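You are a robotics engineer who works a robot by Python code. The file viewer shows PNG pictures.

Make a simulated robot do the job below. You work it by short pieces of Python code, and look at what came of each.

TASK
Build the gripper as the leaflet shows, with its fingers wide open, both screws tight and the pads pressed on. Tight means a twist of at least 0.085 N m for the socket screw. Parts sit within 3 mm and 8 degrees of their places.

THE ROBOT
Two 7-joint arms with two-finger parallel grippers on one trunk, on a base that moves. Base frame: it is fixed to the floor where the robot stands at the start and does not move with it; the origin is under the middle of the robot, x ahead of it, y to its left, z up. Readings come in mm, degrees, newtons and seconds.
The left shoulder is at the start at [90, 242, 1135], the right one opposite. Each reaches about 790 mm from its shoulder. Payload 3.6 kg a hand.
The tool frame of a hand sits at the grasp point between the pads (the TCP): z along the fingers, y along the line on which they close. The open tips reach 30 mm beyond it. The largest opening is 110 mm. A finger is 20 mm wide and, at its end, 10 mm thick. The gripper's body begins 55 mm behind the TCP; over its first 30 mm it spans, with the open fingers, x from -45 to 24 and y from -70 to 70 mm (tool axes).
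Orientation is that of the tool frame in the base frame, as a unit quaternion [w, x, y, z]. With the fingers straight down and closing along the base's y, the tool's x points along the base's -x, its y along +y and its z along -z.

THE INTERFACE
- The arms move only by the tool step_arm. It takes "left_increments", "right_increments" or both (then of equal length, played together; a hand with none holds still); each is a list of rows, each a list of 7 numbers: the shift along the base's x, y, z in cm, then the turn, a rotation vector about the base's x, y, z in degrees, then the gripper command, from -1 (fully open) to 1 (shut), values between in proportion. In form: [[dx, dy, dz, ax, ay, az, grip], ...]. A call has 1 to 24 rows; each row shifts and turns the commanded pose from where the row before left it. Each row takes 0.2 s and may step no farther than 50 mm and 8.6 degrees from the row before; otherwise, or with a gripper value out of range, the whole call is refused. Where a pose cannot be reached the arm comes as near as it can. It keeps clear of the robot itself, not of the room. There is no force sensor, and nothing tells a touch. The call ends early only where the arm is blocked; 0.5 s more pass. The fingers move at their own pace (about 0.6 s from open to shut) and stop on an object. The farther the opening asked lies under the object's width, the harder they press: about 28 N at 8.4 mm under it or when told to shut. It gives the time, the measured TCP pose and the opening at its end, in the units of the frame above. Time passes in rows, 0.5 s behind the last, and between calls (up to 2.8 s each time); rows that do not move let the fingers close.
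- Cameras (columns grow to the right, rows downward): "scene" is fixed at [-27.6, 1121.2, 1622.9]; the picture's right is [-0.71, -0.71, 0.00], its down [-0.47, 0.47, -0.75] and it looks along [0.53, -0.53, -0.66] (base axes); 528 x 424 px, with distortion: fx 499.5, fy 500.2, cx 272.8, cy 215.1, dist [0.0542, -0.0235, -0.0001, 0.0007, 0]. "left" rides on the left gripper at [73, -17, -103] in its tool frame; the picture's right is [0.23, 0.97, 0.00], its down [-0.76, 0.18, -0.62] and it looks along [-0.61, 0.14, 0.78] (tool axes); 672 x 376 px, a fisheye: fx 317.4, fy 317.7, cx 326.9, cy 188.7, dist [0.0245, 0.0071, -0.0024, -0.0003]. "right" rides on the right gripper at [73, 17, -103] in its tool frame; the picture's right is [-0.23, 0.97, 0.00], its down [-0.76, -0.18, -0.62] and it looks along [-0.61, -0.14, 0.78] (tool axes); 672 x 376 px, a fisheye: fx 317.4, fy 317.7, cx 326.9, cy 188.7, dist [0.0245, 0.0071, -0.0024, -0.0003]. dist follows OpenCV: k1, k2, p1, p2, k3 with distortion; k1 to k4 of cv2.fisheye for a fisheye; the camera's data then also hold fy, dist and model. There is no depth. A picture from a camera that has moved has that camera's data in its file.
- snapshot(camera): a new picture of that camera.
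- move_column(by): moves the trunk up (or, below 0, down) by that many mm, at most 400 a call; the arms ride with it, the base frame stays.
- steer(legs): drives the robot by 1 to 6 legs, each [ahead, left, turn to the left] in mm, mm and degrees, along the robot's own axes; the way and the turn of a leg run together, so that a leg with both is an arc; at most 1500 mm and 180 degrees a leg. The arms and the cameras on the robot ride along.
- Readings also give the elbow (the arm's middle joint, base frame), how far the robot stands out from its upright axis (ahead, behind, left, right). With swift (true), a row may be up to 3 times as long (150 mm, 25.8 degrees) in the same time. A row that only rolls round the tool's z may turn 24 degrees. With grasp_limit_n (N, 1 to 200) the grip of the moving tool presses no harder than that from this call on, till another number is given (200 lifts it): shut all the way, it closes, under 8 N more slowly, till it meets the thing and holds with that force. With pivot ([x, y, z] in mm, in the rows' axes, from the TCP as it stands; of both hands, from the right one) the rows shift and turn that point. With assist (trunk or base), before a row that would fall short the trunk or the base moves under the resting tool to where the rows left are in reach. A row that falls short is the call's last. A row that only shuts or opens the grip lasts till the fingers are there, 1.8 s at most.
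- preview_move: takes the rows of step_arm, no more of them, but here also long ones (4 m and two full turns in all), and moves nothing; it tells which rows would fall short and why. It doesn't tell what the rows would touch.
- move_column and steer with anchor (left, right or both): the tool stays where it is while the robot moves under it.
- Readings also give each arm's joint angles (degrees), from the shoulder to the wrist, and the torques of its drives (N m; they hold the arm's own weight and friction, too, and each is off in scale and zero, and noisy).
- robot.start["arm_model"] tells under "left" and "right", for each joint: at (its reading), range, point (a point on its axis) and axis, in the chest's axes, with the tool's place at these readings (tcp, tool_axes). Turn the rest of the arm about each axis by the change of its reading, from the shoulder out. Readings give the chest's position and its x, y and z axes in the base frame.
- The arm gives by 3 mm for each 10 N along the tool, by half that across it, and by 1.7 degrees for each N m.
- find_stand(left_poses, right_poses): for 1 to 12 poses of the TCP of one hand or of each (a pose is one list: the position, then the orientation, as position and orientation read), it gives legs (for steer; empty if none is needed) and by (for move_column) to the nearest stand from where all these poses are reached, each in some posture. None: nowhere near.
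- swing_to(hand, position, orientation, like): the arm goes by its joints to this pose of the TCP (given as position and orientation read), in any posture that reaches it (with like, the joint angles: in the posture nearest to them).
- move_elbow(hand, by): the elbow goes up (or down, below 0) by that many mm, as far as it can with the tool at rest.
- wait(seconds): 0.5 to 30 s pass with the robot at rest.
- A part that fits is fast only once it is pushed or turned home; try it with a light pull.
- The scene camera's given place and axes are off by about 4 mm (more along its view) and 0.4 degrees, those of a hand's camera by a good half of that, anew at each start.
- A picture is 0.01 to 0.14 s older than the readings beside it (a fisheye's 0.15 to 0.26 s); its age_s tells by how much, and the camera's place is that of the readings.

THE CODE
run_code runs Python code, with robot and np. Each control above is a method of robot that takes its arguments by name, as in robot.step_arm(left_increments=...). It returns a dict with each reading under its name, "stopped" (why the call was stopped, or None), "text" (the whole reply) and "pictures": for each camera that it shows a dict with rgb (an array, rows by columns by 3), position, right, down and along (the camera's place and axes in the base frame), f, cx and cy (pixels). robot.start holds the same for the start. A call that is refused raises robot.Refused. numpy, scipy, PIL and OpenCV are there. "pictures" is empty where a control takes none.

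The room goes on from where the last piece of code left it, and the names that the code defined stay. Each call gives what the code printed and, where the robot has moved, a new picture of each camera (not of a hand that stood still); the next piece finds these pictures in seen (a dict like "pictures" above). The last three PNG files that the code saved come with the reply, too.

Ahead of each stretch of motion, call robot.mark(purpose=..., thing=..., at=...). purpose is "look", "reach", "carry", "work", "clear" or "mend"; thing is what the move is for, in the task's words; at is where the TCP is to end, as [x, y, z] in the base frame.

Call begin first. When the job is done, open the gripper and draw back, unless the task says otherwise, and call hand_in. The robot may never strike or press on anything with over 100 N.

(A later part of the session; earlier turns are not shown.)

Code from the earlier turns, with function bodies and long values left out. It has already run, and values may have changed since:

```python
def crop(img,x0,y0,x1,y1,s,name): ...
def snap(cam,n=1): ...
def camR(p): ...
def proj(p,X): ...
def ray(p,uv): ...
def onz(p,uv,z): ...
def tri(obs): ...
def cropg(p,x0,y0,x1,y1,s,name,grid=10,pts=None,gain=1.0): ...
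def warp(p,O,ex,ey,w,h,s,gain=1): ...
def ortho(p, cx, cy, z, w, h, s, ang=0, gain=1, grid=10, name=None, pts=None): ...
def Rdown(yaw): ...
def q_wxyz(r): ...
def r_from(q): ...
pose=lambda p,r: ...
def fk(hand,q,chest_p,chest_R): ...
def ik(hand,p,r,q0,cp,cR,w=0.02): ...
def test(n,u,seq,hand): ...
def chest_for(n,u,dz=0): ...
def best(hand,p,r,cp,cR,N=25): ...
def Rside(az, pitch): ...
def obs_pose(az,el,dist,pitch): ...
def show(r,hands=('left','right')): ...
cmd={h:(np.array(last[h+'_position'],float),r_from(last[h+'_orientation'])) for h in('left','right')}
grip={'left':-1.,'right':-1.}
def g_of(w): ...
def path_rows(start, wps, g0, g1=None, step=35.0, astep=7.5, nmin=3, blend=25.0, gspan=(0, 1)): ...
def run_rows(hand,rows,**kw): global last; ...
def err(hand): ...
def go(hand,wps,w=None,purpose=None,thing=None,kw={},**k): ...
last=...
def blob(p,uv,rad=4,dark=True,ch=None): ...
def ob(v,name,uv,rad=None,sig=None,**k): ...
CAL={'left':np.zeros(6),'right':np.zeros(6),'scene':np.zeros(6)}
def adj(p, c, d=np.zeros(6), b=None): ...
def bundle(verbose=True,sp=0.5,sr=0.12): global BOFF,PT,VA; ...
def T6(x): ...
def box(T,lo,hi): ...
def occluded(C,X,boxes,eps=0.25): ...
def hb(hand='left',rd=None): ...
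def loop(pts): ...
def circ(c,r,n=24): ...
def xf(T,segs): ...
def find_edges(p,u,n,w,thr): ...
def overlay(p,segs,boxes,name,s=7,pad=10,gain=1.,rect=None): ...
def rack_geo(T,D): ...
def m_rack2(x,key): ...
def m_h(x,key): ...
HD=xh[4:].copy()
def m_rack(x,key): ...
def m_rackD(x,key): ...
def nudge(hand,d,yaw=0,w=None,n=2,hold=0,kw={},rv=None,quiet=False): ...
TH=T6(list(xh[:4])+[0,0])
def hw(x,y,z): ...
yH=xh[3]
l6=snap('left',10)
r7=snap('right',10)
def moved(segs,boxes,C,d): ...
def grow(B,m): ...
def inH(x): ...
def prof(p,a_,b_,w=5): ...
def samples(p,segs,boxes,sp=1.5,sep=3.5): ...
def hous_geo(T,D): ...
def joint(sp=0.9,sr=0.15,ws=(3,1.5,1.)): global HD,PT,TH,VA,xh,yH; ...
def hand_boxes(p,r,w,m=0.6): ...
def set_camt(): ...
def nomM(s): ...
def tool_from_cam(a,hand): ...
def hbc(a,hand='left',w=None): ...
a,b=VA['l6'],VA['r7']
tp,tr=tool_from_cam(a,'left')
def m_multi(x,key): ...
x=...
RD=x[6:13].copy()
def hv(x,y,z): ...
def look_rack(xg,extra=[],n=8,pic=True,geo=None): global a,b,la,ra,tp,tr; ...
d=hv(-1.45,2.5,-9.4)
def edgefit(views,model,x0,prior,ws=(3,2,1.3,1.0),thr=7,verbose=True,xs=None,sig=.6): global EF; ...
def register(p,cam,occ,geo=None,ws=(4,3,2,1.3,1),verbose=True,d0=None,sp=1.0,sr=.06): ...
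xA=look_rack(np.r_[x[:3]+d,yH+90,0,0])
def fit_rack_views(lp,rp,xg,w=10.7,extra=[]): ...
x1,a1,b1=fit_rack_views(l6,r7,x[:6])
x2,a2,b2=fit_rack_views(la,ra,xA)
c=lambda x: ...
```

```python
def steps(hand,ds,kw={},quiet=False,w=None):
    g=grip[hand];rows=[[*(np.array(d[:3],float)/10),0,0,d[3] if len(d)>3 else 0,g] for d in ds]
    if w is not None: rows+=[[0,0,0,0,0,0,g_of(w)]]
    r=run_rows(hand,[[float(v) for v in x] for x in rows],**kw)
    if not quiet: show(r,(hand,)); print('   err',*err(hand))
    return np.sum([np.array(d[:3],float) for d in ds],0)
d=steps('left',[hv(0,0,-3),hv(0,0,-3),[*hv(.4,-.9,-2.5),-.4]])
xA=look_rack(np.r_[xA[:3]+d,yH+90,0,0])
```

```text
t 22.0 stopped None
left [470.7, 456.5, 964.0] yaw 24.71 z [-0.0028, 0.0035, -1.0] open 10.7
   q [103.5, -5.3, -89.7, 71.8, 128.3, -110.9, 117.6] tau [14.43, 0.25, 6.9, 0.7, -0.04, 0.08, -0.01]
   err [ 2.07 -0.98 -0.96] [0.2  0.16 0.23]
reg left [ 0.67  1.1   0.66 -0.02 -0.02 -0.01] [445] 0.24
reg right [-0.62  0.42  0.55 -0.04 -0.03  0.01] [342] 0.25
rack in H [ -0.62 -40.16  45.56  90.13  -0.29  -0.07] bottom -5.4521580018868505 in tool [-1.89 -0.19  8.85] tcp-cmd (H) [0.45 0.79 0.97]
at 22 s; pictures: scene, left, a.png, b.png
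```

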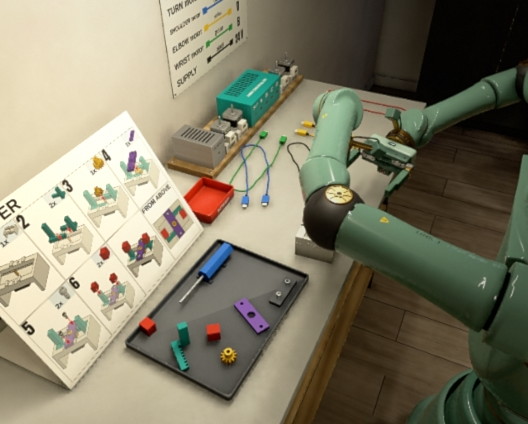

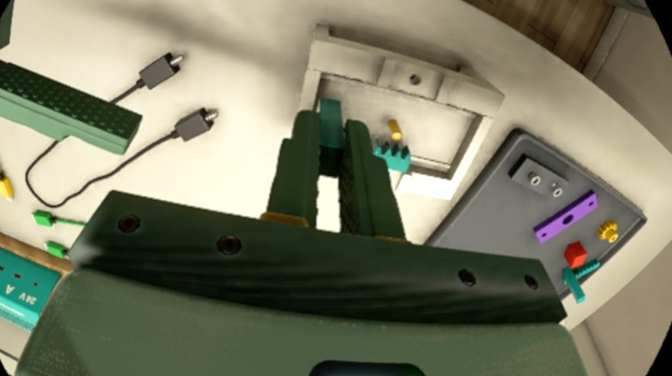

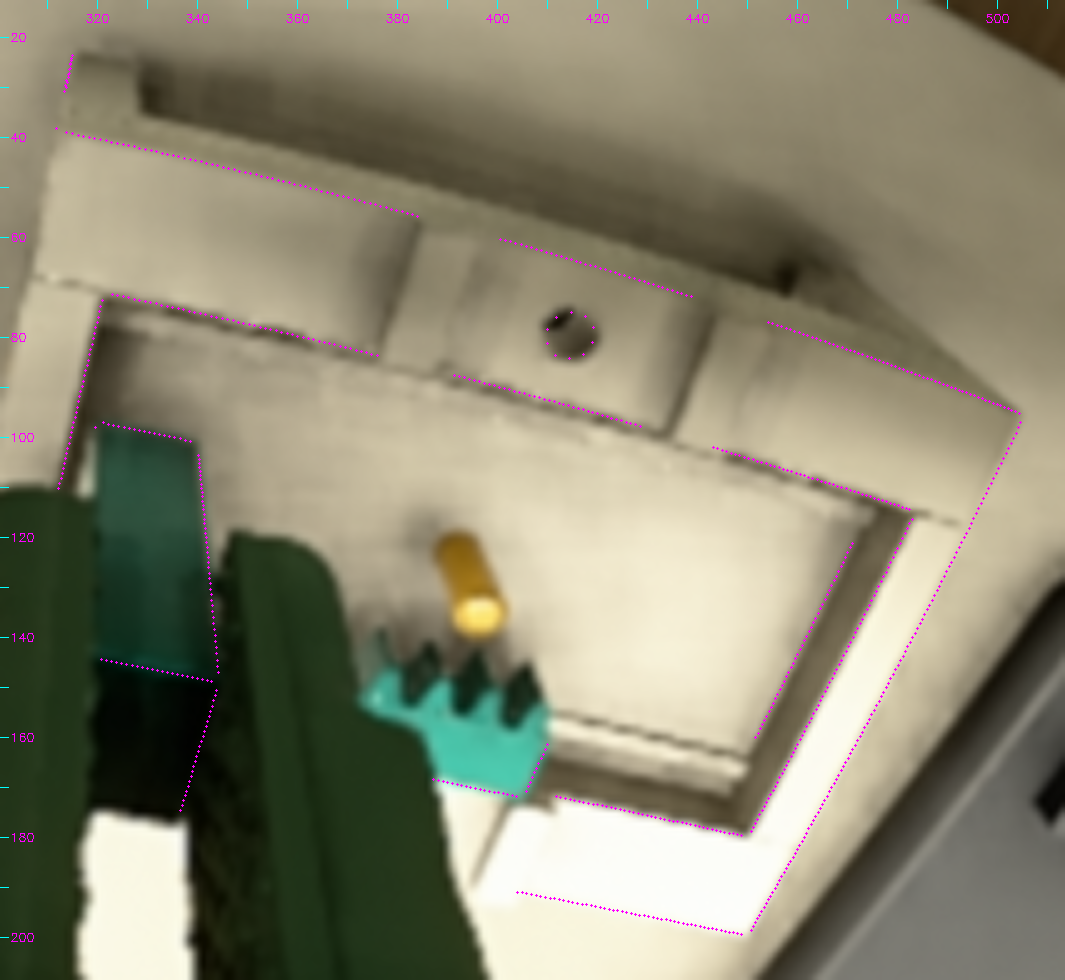

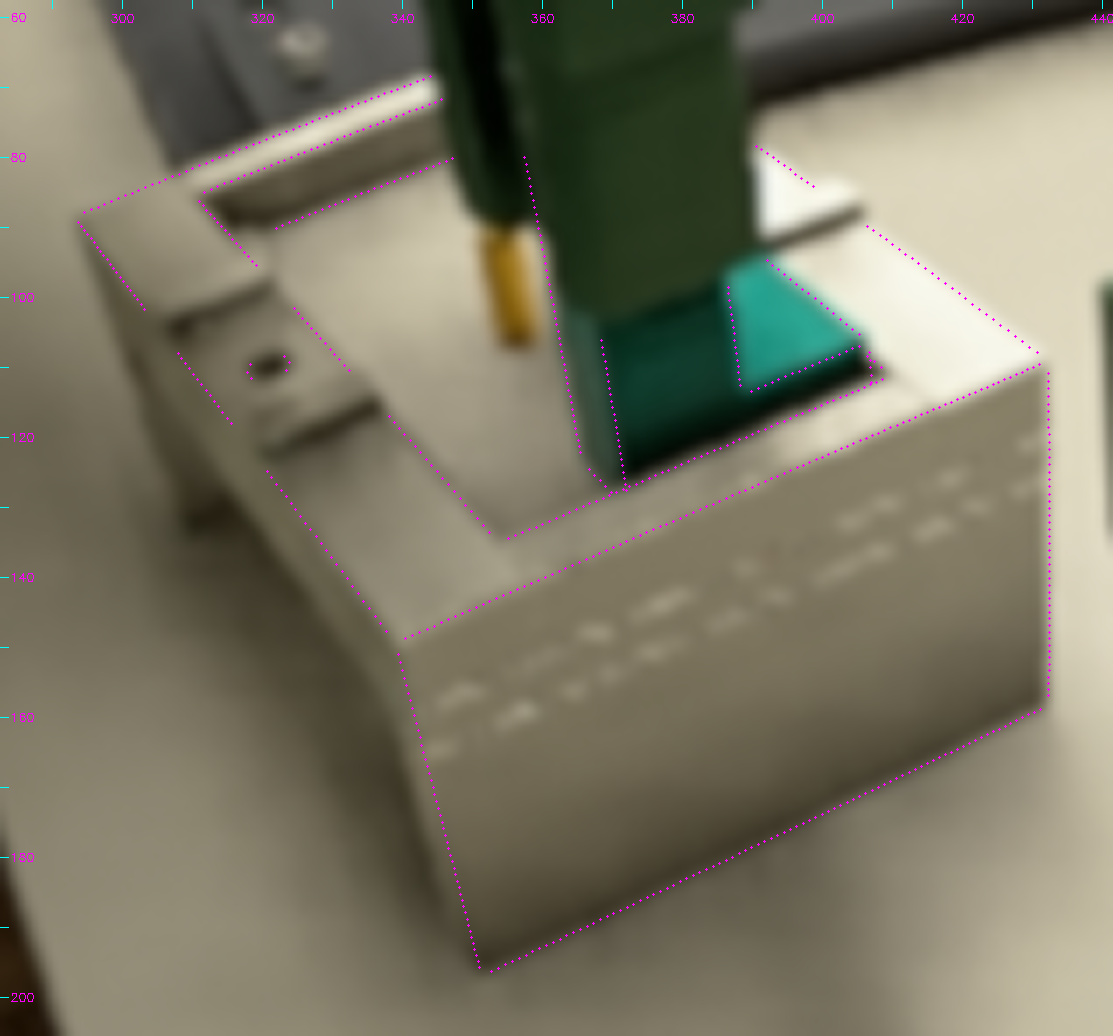

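```python
d=steps('left',[hv(.3,-1.2,-.4),hv(.3,-1.0,-.6)])
xA=look_rack(np.r_[xA[:3]+d,yH+90,0,0],pic=False)
```

```text
t 22.7 stopped None
left [469.9, 456.4, 964.5] yaw 24.71 z [-0.0009, 0.0039, -1.0] open 10.7
   q [103.4, -5.6, -89.8, 71.4, 128.2, -110.9, 117.6] tau [14.2, -0.2, 6.66, 0.57, 0.09, 0.08, 0.03]
   err [-0.21  0.66  0.54] [0.22 0.05 0.23]
reg left [-0.26  1.36  0.41 -0.02 -0.01 -0.03] [443] 0.25
reg right [-0.6   0.33  0.51 -0.04 -0.03  0.02] [344] 0.25
rack in H [ -0.41 -41.64  43.79  90.29  -0.02  -0.32] bottom -7.218756161252422 in tool [-1.61 -0.14  8.38] tcp-cmd (H) [ 0.34  1.46 -0.28]
at 23 s; pictures: scene
```

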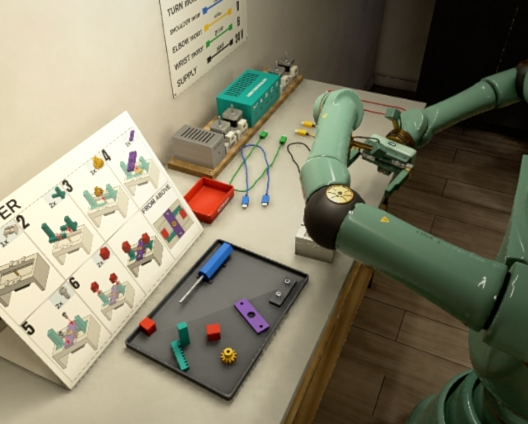

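```python
d=steps('left',[hv(.2,-.3,-1.2),hv(0,-.2,-1.8)])
xA=look_rack(np.r_[xA[:3]+d+[0,0,.5],yH+90,0,0])
```

```text
t 23.3 stopped None
left [471.1, 453.7, 962.9] yaw 24.71 z [-0.0048, 0.0031, -1.0] open 10.7
   q [103.2, -6.0, -89.8, 70.9, 127.9, -110.7, 117.4] tau [13.64, -0.6, 6.22, 0.97, 0.1, 0.38, 0.01]
   err [ 0.6  -1.68  1.94] [0.18 0.27 0.23]
reg left [ 0.3   0.69  0.35 -0.01 -0.   -0.07] [433] 0.24
reg right [-0.69  0.04  0.42 -0.04 -0.02 -0.02] [351] 0.25
rack in H [  0.1  -42.54  41.85  89.94  -0.08  -0.38] bottom -9.156883834382647 in tool [-1.79 -0.08  8.71] tcp-cmd (H) [0.46 1.01 1.11]
at 23 s; pictures: scene, a.png, b.png
```

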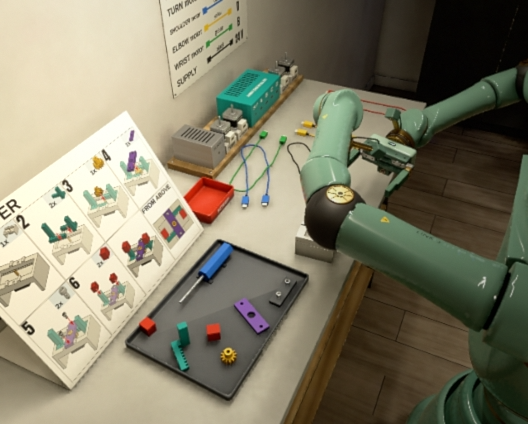

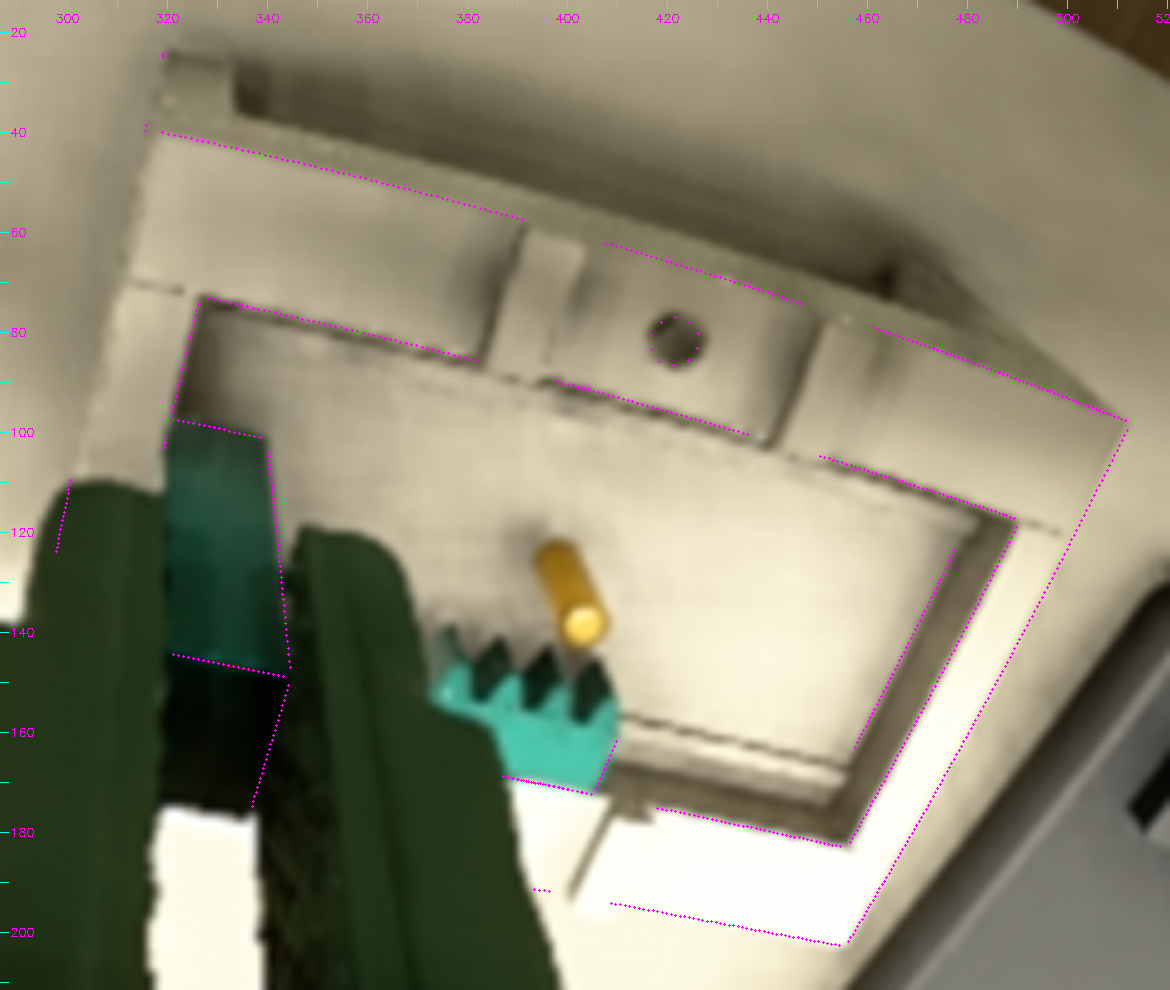

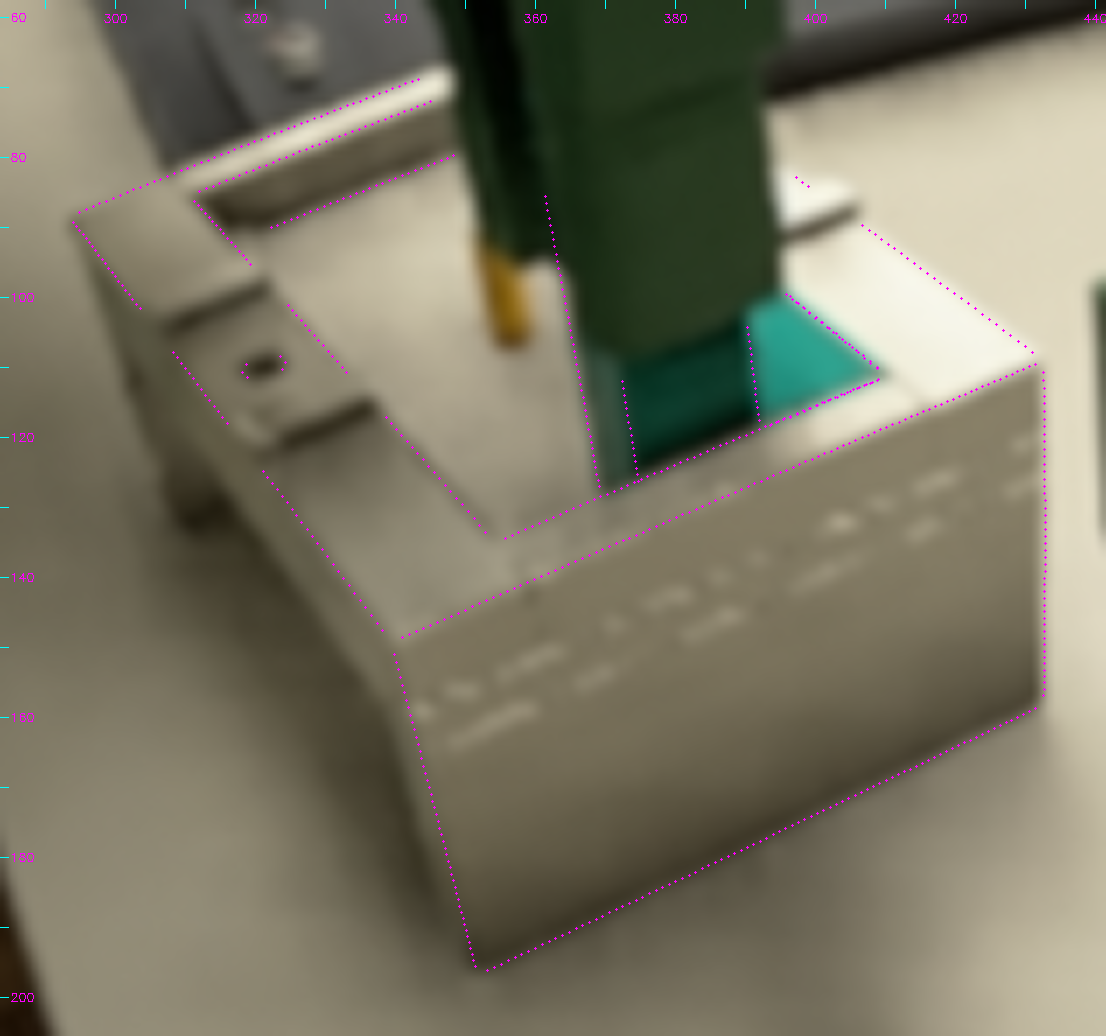

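```python
robot.mark(purpose='clear',thing='first finger rack',at=[float(v) for v in cmd['left'][0]+[0,0,35]])
run_rows('left',[[0,0,0,0,0,0,g_of(28)]])
p0,r0_=cmd['left']
tg=np.array([450.6,863.4,960.])
rows=path_rows(cmd['left'],[(p0+[0,0,48],r0_),(np.array([455,680,1015.]),Rdown(-45)),(tg,Rdown(-109.6))],grip['left'],g_of(34),step=32,astep=8,blend=22)
print(len(rows),robot.preview_move(left_increments=rows[:24])['text'])
robot.mark(purpose='reach',thing='second finger rack',at=tg.tolist())
run_rows('left',rows);show(last,('left',));print(err('left'))
l7=snap('left',8);r8=snap('right',8);sc3=snap('scene',6)
b=register(r8,'right',grow(rack_geo(T6(xA),RD)[1],2));scA=adj(sc3,CAL['scene']);S,B=hous_geo(TH,HD)
x=edgefit([(b,B)],m_rack,xA,[1,1,.5,.7,.4,.4]);print(inH(x))
s_,b_=m_rack(x,None);overlay(b,np.r_[S,s_],B+b_,'b.png',8)
a=adj(l7,CAL['left'])
xB=edgefit([(a,hbc(a)),(VA['sc0'],[]),(VA['l6'],[]),(VA['l2'],hbc(VA['l2'],w=110))],m_rack,[450.6,863.4,915,160.4,0,0],[2,2,.5,3,0,0],ws=(5,4,3,2,1.3,1))
s_,b_=m_rack(xB,None);overlay(a,s_,b_+hbc(a),'a.png',8,pad=30,gain=1.4);
```

```text
20 every row is in reach
t 28.4 stopped None
left [451.3, 863.1, 961.7] yaw -109.47 z [0.0044, 0.0007, -1.0] open 33.9
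   q [81.4, 33.2, -48.7, 70.4, 119.3, -143.7, -47.1] tau [15.33, 2.22, 5.4, 4.02, -0.01, 0.09, 0.02]
(array([ 0.7, -0.3,  1.7]), array([ 0.04, -0.25,  0.13]))
reg right [-1.04  1.67  0.41 -0.09 -0.02  0.  ] [389] 0.25
n [152] mad px 0.26 
 x [472.29 457.45 953.04 114.67  -0.63  -0.57] 
 sd [0.1  0.55 0.3  0.4  0.26 0.18]
[  0.35 -42.37  41.53  89.49  -0.63  -0.57]
n [114, 39, 63, 44] mad px 0.25 
 x [450.64 864.41 914.7  160.61   0.     0.  ] 
 sd [0.05 0.08 0.13 0.25 0.   0.  ]
at 28 s; pictures: scene, left, b.png, a.png
```

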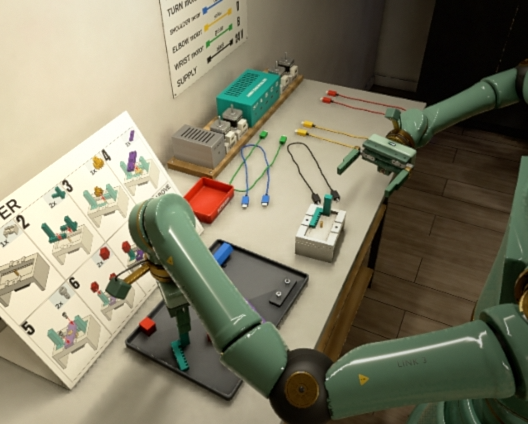

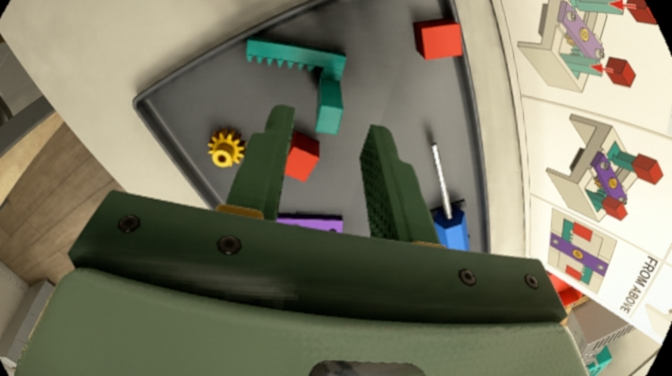

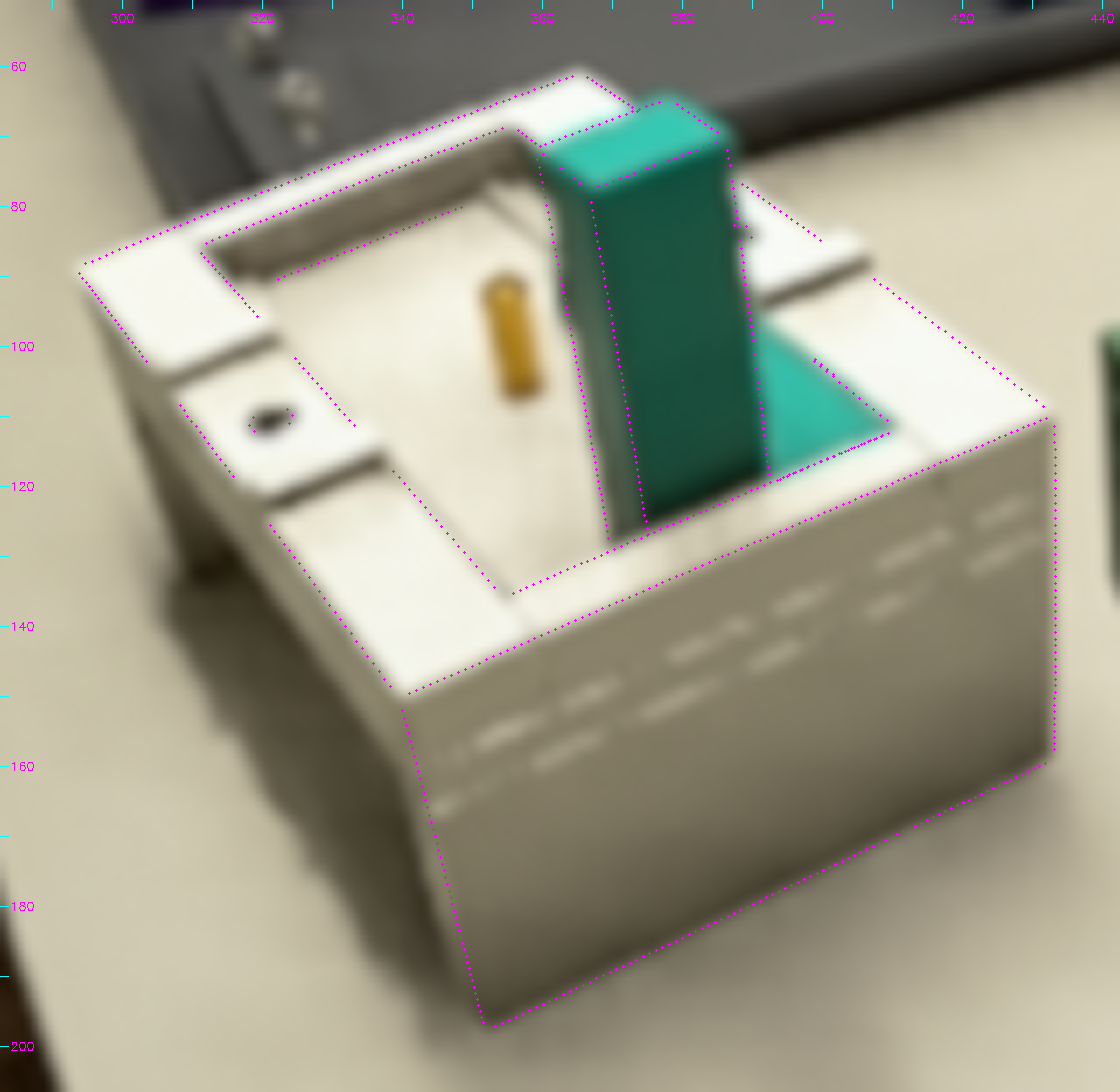

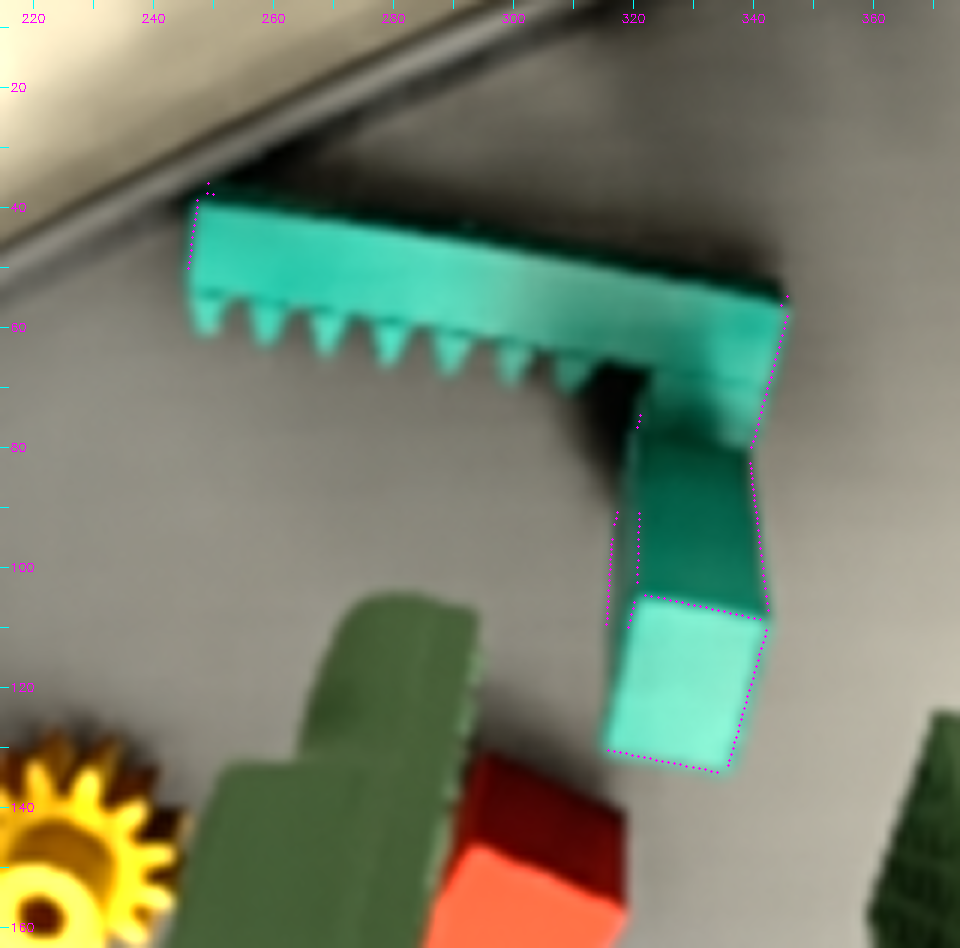

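```python
xA=x.copy()
a=adj(l7,CAL['left'])
x=edgefit([(a,hbc(a))],m_rack,xB,[2,2,0.1,1,0,0],ws=(2,1.3,1))
ortho(a,*xf(T6(x),[(24,-14,0)])[0][:2],x[2]-RD[3],70,30,18,ang=x[3]-90,grid=5,name='a.png')
ortho(a,*PT['gear'][:2],873,50,50,18,ang=25.18,grid=5,name='b.png')
tp,tr=tool_from_cam(a,'left'); dxy=x[:3]+[0,0,9.5]-tp; print(dxy)
tg=cmd['left'][0]+dxy
go('left',[(tg+[0,0,20],Rdown(x[3]-270)),(tg,Rdown(x[3]-270))],w=24,purpose='reach',thing='second finger rack',step=16,blend=6)
l8=snap('left',6);a=adj(l8,CAL['left']);tp,tr=tool_from_cam(a,'left')
x2=edgefit([(a,hbc(a))],m_rack,x,[2,2,0.5,1,0,0],ws=(5,4,3,2,1.3,1));print('in tool',tr.inv().apply(x2[:3]-tp))
s_,b_=m_rack(x2,None);overlay(a,s_,b_+hbc(a),'c.png',8,pad=30,gain=1.2);
```

```text
n [111] mad px 0.23 
 x [450.7  864.42 914.69 160.83   0.     0.  ] 
 sd [0.06 0.09 0.1  0.29 0.   0.  ]
[  0.41   0.3  -34.79]
t 29.7 stopped None
left [450.9, 863.3, 926.4] yaw -109.22 z [0.0012, -0.0016, -1.0] open 24.1
   q [76.8, 32.2, -46.4, 69.8, 112.3, -139.3, -51.6] tau [14.83, 2.78, 5.81, 4.0, -0.03, 0.09, -0.05]
   err [-0.11 -0.4   1.19] [-0.09 -0.07 -0.05]
n [259] mad px 0.26 
 x [450.92 864.58 915.16 161.67   0.     0.  ] 
 sd [0.04 0.09 0.19 0.1  0.   0.  ]
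in tool [ 0.02  0.07 10.29]
at 30 s; pictures: scene, left, a.png, b.png, c.png
```

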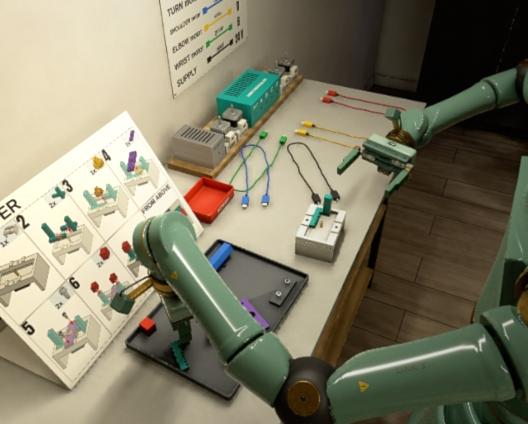

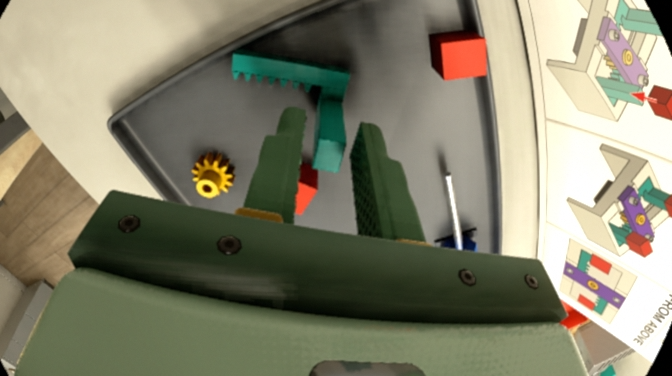

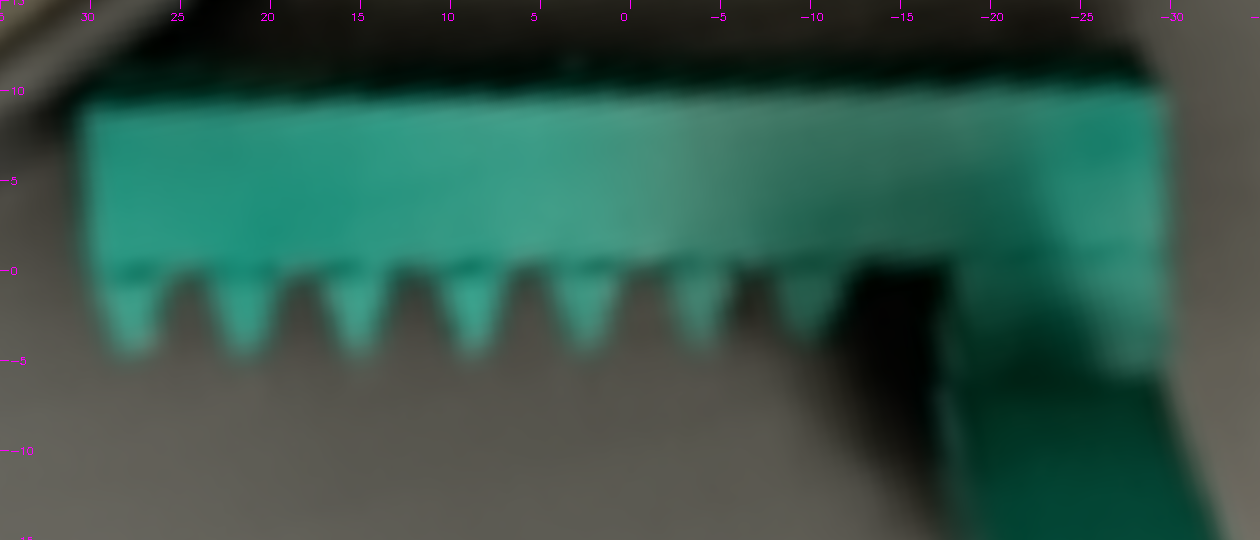

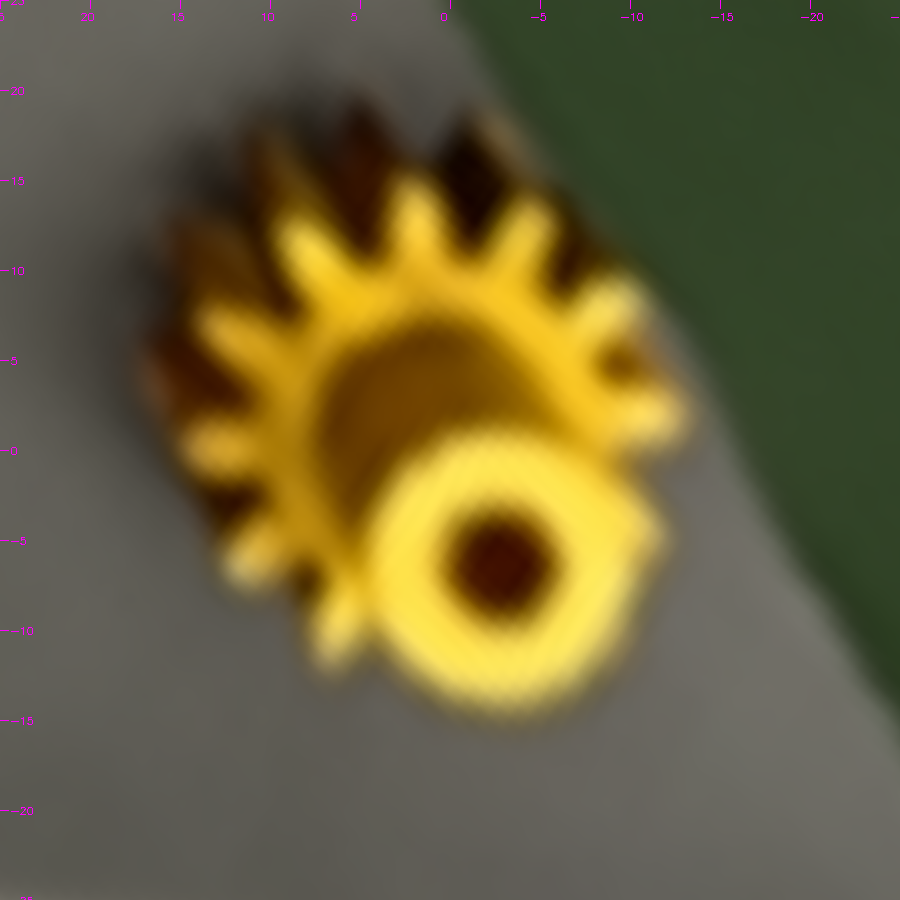

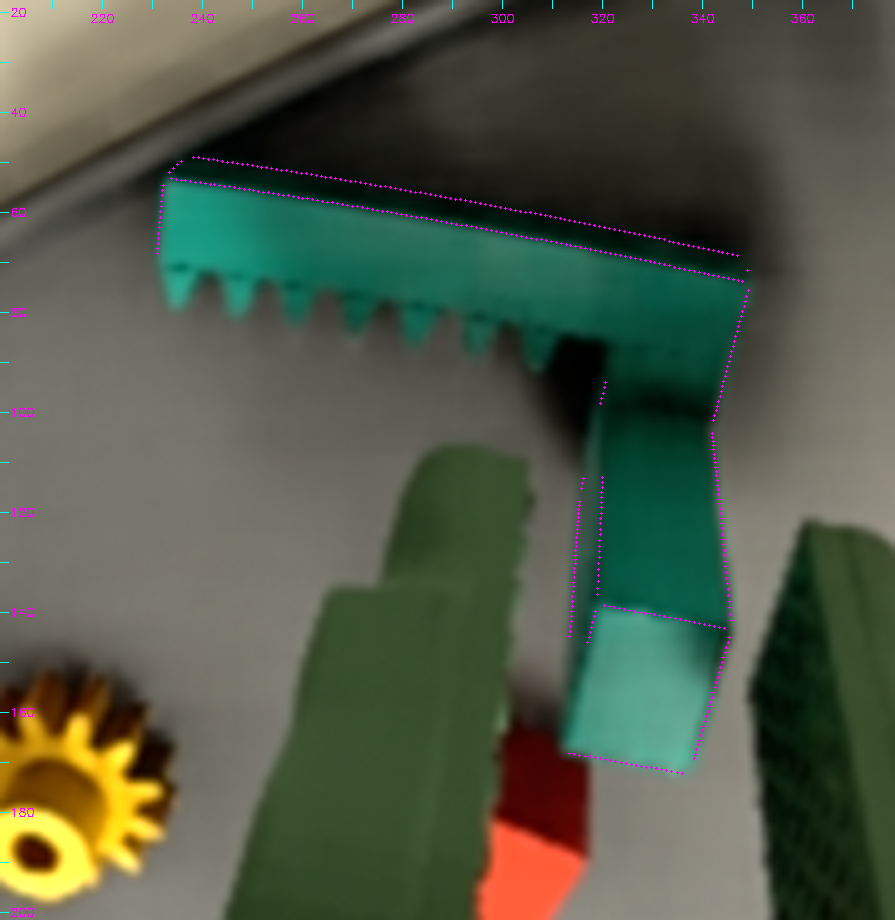

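```python
run_rows('left',[[0,0,0,0,0,0,1.]]);print(last['left_opening'])
assert 9<last['left_opening']<13
p0,r0_=cmd['left']
tg=hw(0.8,41.0,7+51+10.3)
go('left',[(p0+[0,0,50],Rdown(-105)),(np.array([445,690,1000.]),Rdown(-30)),(hw(0.8,45,88),Rdown(yH-3)),(tg,Rdown(yH))],purpose='carry',thing='second finger rack',step=30,astep=8,blend=22)
exA=grow(rack_geo(T6(xA),RD)[1],1.5)
xB=look_rack(np.r_[np.array(last['left_position'])-[0,0,10.3],yH-90,0,0],extra=exA)
```

```text
10.8
t 34.8 stopped None
left [436.2, 531.5, 981.0] yaw 25.18 z [-0.0013, 0.0059, -1.0] open 10.8
   q [111.2, 9.9, -95.6, 89.2, 132.7, -104.7, 116.5] tau [14.09, 1.11, 7.53, -0.04, 0.07, 0.06, -0.07]
   err [-1.03 -1.58  1.19] [ 0.34  0.07 -0.  ]
reg left [ 0.25  1.97  0.87 -0.01  0.01  0.08] [340] 0.25
reg right [-1.13  1.14  0.4  -0.06 -0.01  0.02] [323] 0.13
rack in H [  0.34  42.02  58.53 -89.76   0.37  -0.21] bottom 7.516033536065102 in tool [-0.84  0.12 10.37] tcp-cmd (H) [-1.3   0.84  0.59]
at 35 s; pictures: scene, left, a.png, b.png
```

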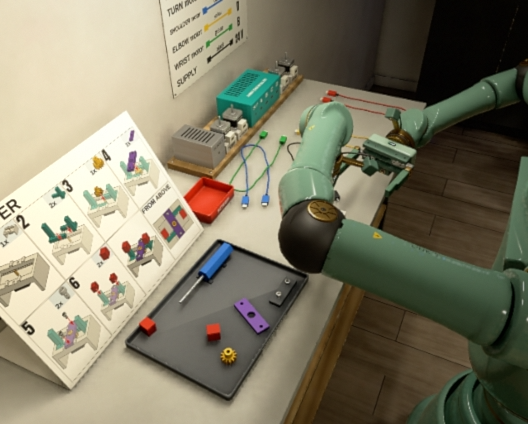

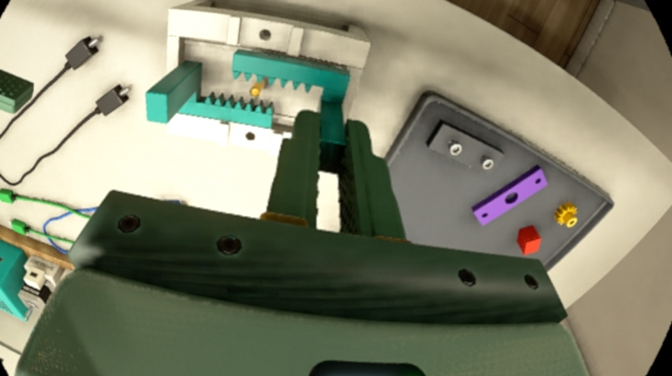

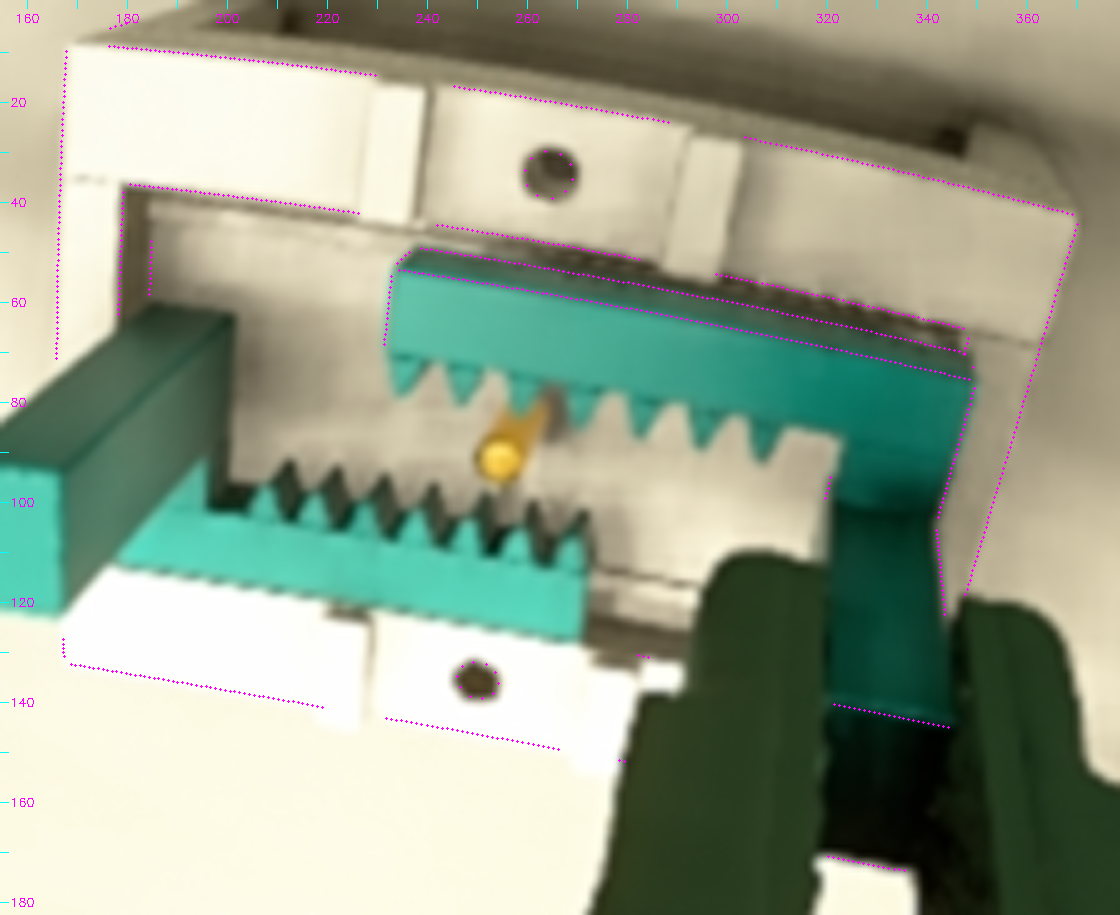

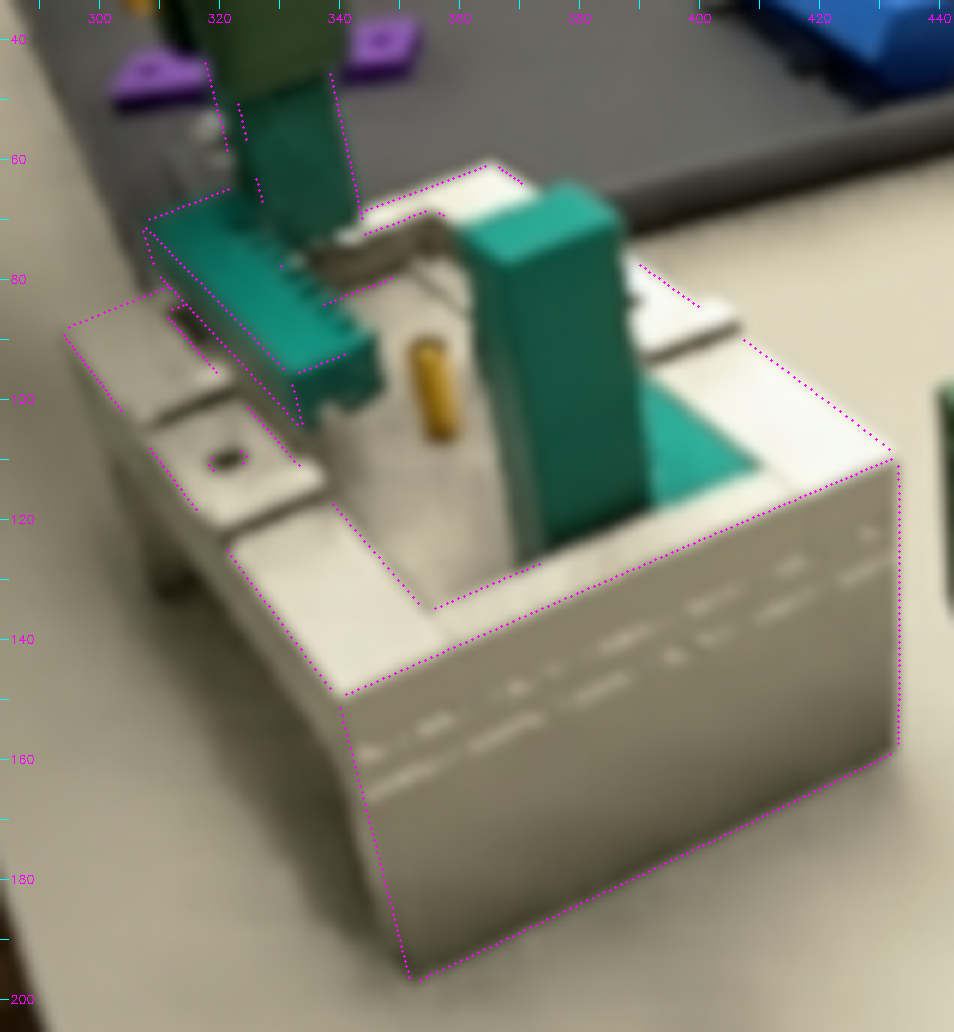

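```python
d=steps('left',[hv(.3,-1.0,-3),hv(0.1,-.2,-3.5),hv(0,0,-3),hv(0,0,-3)])
xB=look_rack(np.r_[xB[:3]+d,yH-90,0,0],extra=exA)
```

```text
t 36.0 stopped None
left [438.3, 530.3, 968.4] yaw 25.18 z [-0.0017, 0.0078, -1.0] open 10.8
   q [108.6, 9.7, -94.7, 88.8, 130.4, -105.3, 116.8] tau [13.77, 1.16, 7.23, 0.19, 0.01, 0.14, 0.03]
   err [ 0.2  -1.87  1.09] [ 0.45  0.1  -0.  ]
reg left [-0.47  1.48  0.64 -0.02  0.02  0.09] [345] 0.25
reg right [-1.14  1.36  0.46 -0.07 -0.01  0.01] [293] 0.13
rack in H [  1.55  40.41  47.03 -89.76   0.45  -0.03] bottom -3.9814039476269087 in tool [-0.63  0.06 10.02] tcp-cmd (H) [-0.28  0.5   1.25]
at 36 s; pictures: scene, left, a.png, b.png
```

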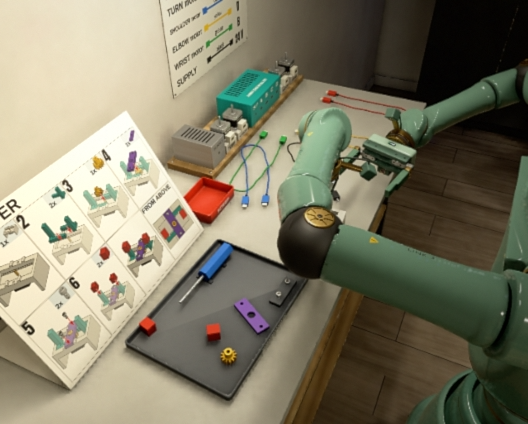

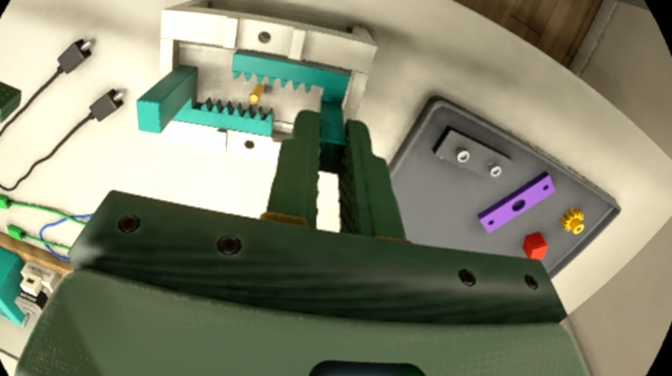

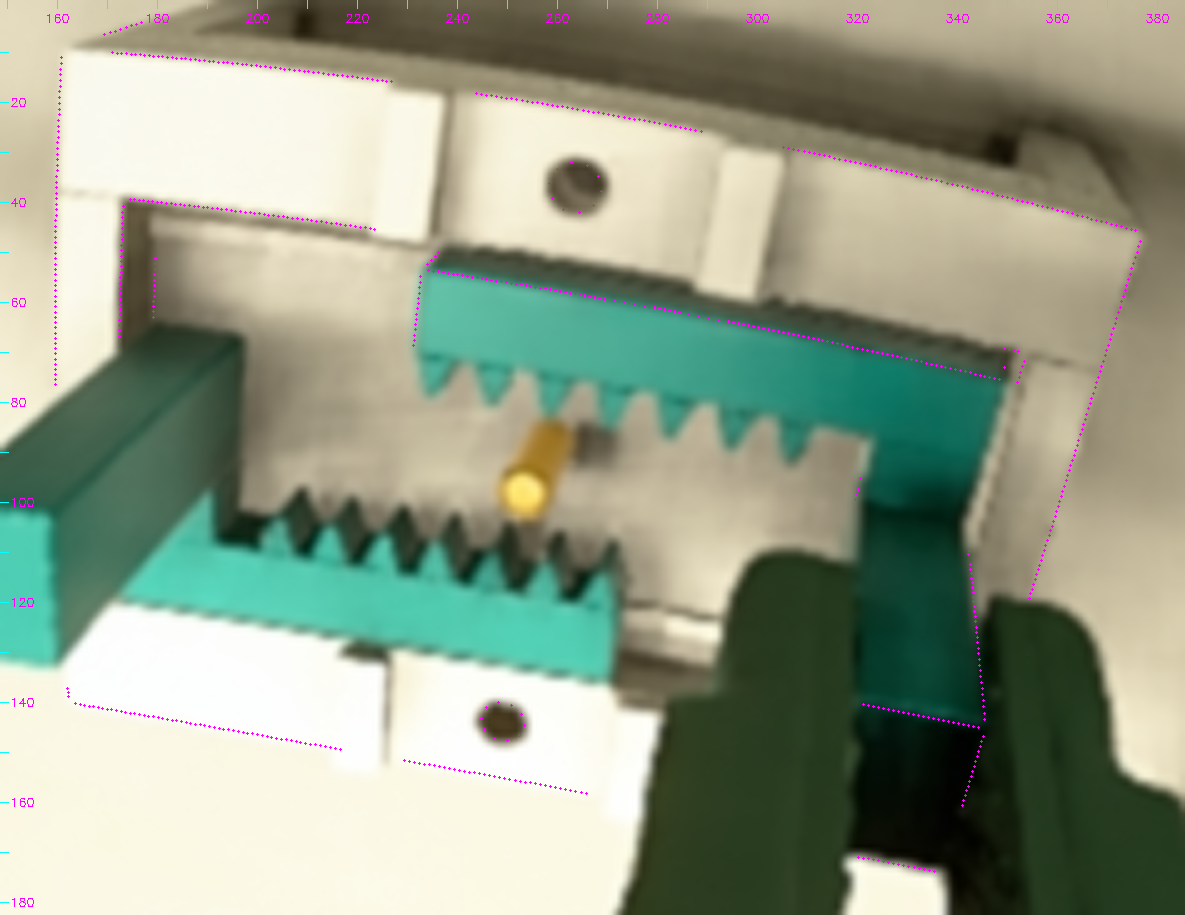

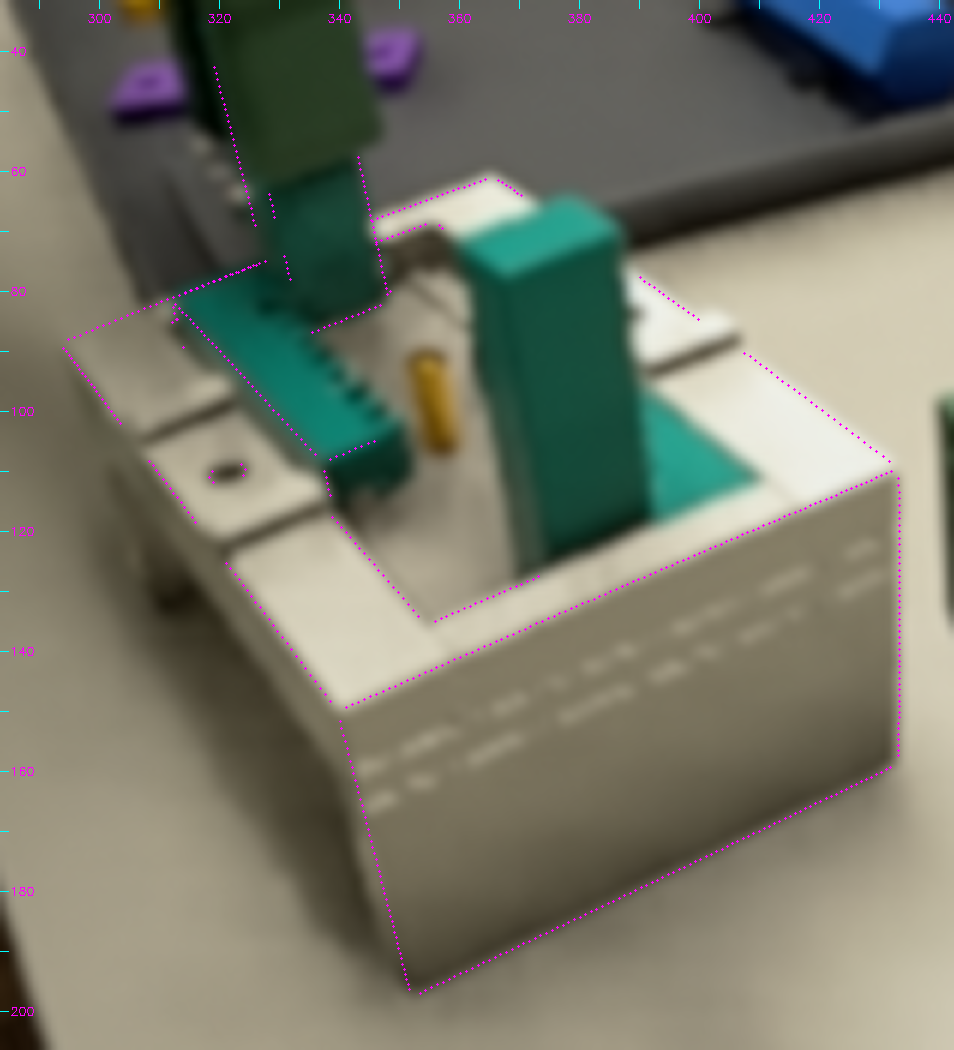

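```python
d=steps('left',[hv(-.9,1.1,-1.2),hv(-.8,1.0,-1.2)])
xB=look_rack(np.r_[xB[:3]+d,yH-90,0,0],extra=exA,pic=False)
```

```text
t 36.9 stopped None
left [436.5, 532.4, 965.5] yaw 25.18 z [0.0006, 0.0063, -1.0] open 10.8
   q [108.3, 10.2, -94.8, 89.6, 129.9, -104.9, 116.9] tau [13.95, 1.1, 7.24, 0.31, 0.01, -0.07, -0.06]
   err [ 0.83 -0.94  0.59] [ 0.36 -0.04 -0.  ]
reg left [-0.9   0.77  1.28 -0.02  0.03  0.02] [352] 0.26
reg right [-1.06  1.5   0.54 -0.07 -0.    0.01] [292] 0.13
rack in H [  0.2   42.23  44.71 -90.11   0.73  -1.99] bottom -6.3048568774859675 in tool [-0.18 -0.32  9.7 ] tcp-cmd (H) [0.53 0.6  1.  ]
at 37 s; pictures: scene
```

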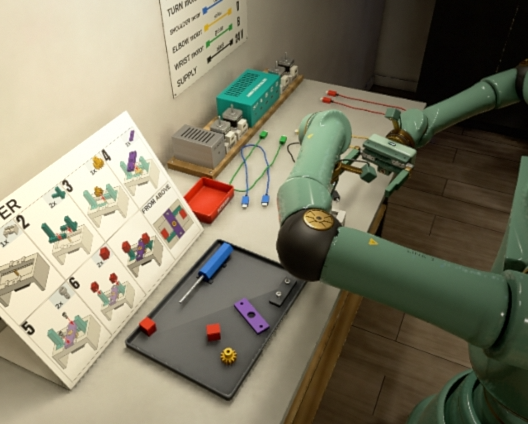

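```python
S,B=hous_geo(TH,HD);s_,b_=m_rack(xB,None)
overlay(a,np.r_[S,s_],B+b_+hbc(a)+exA,'a.png',6);overlay(b,np.r_[S,s_],B+b_+hbc(a)+exA,'b.png',12,rect=(285,40,385,135))
cropg(la,220,35,370,185,7,'c.png',gain=1.5);
```

```text
at 37 s; pictures: a.png, b.png, c.png
```

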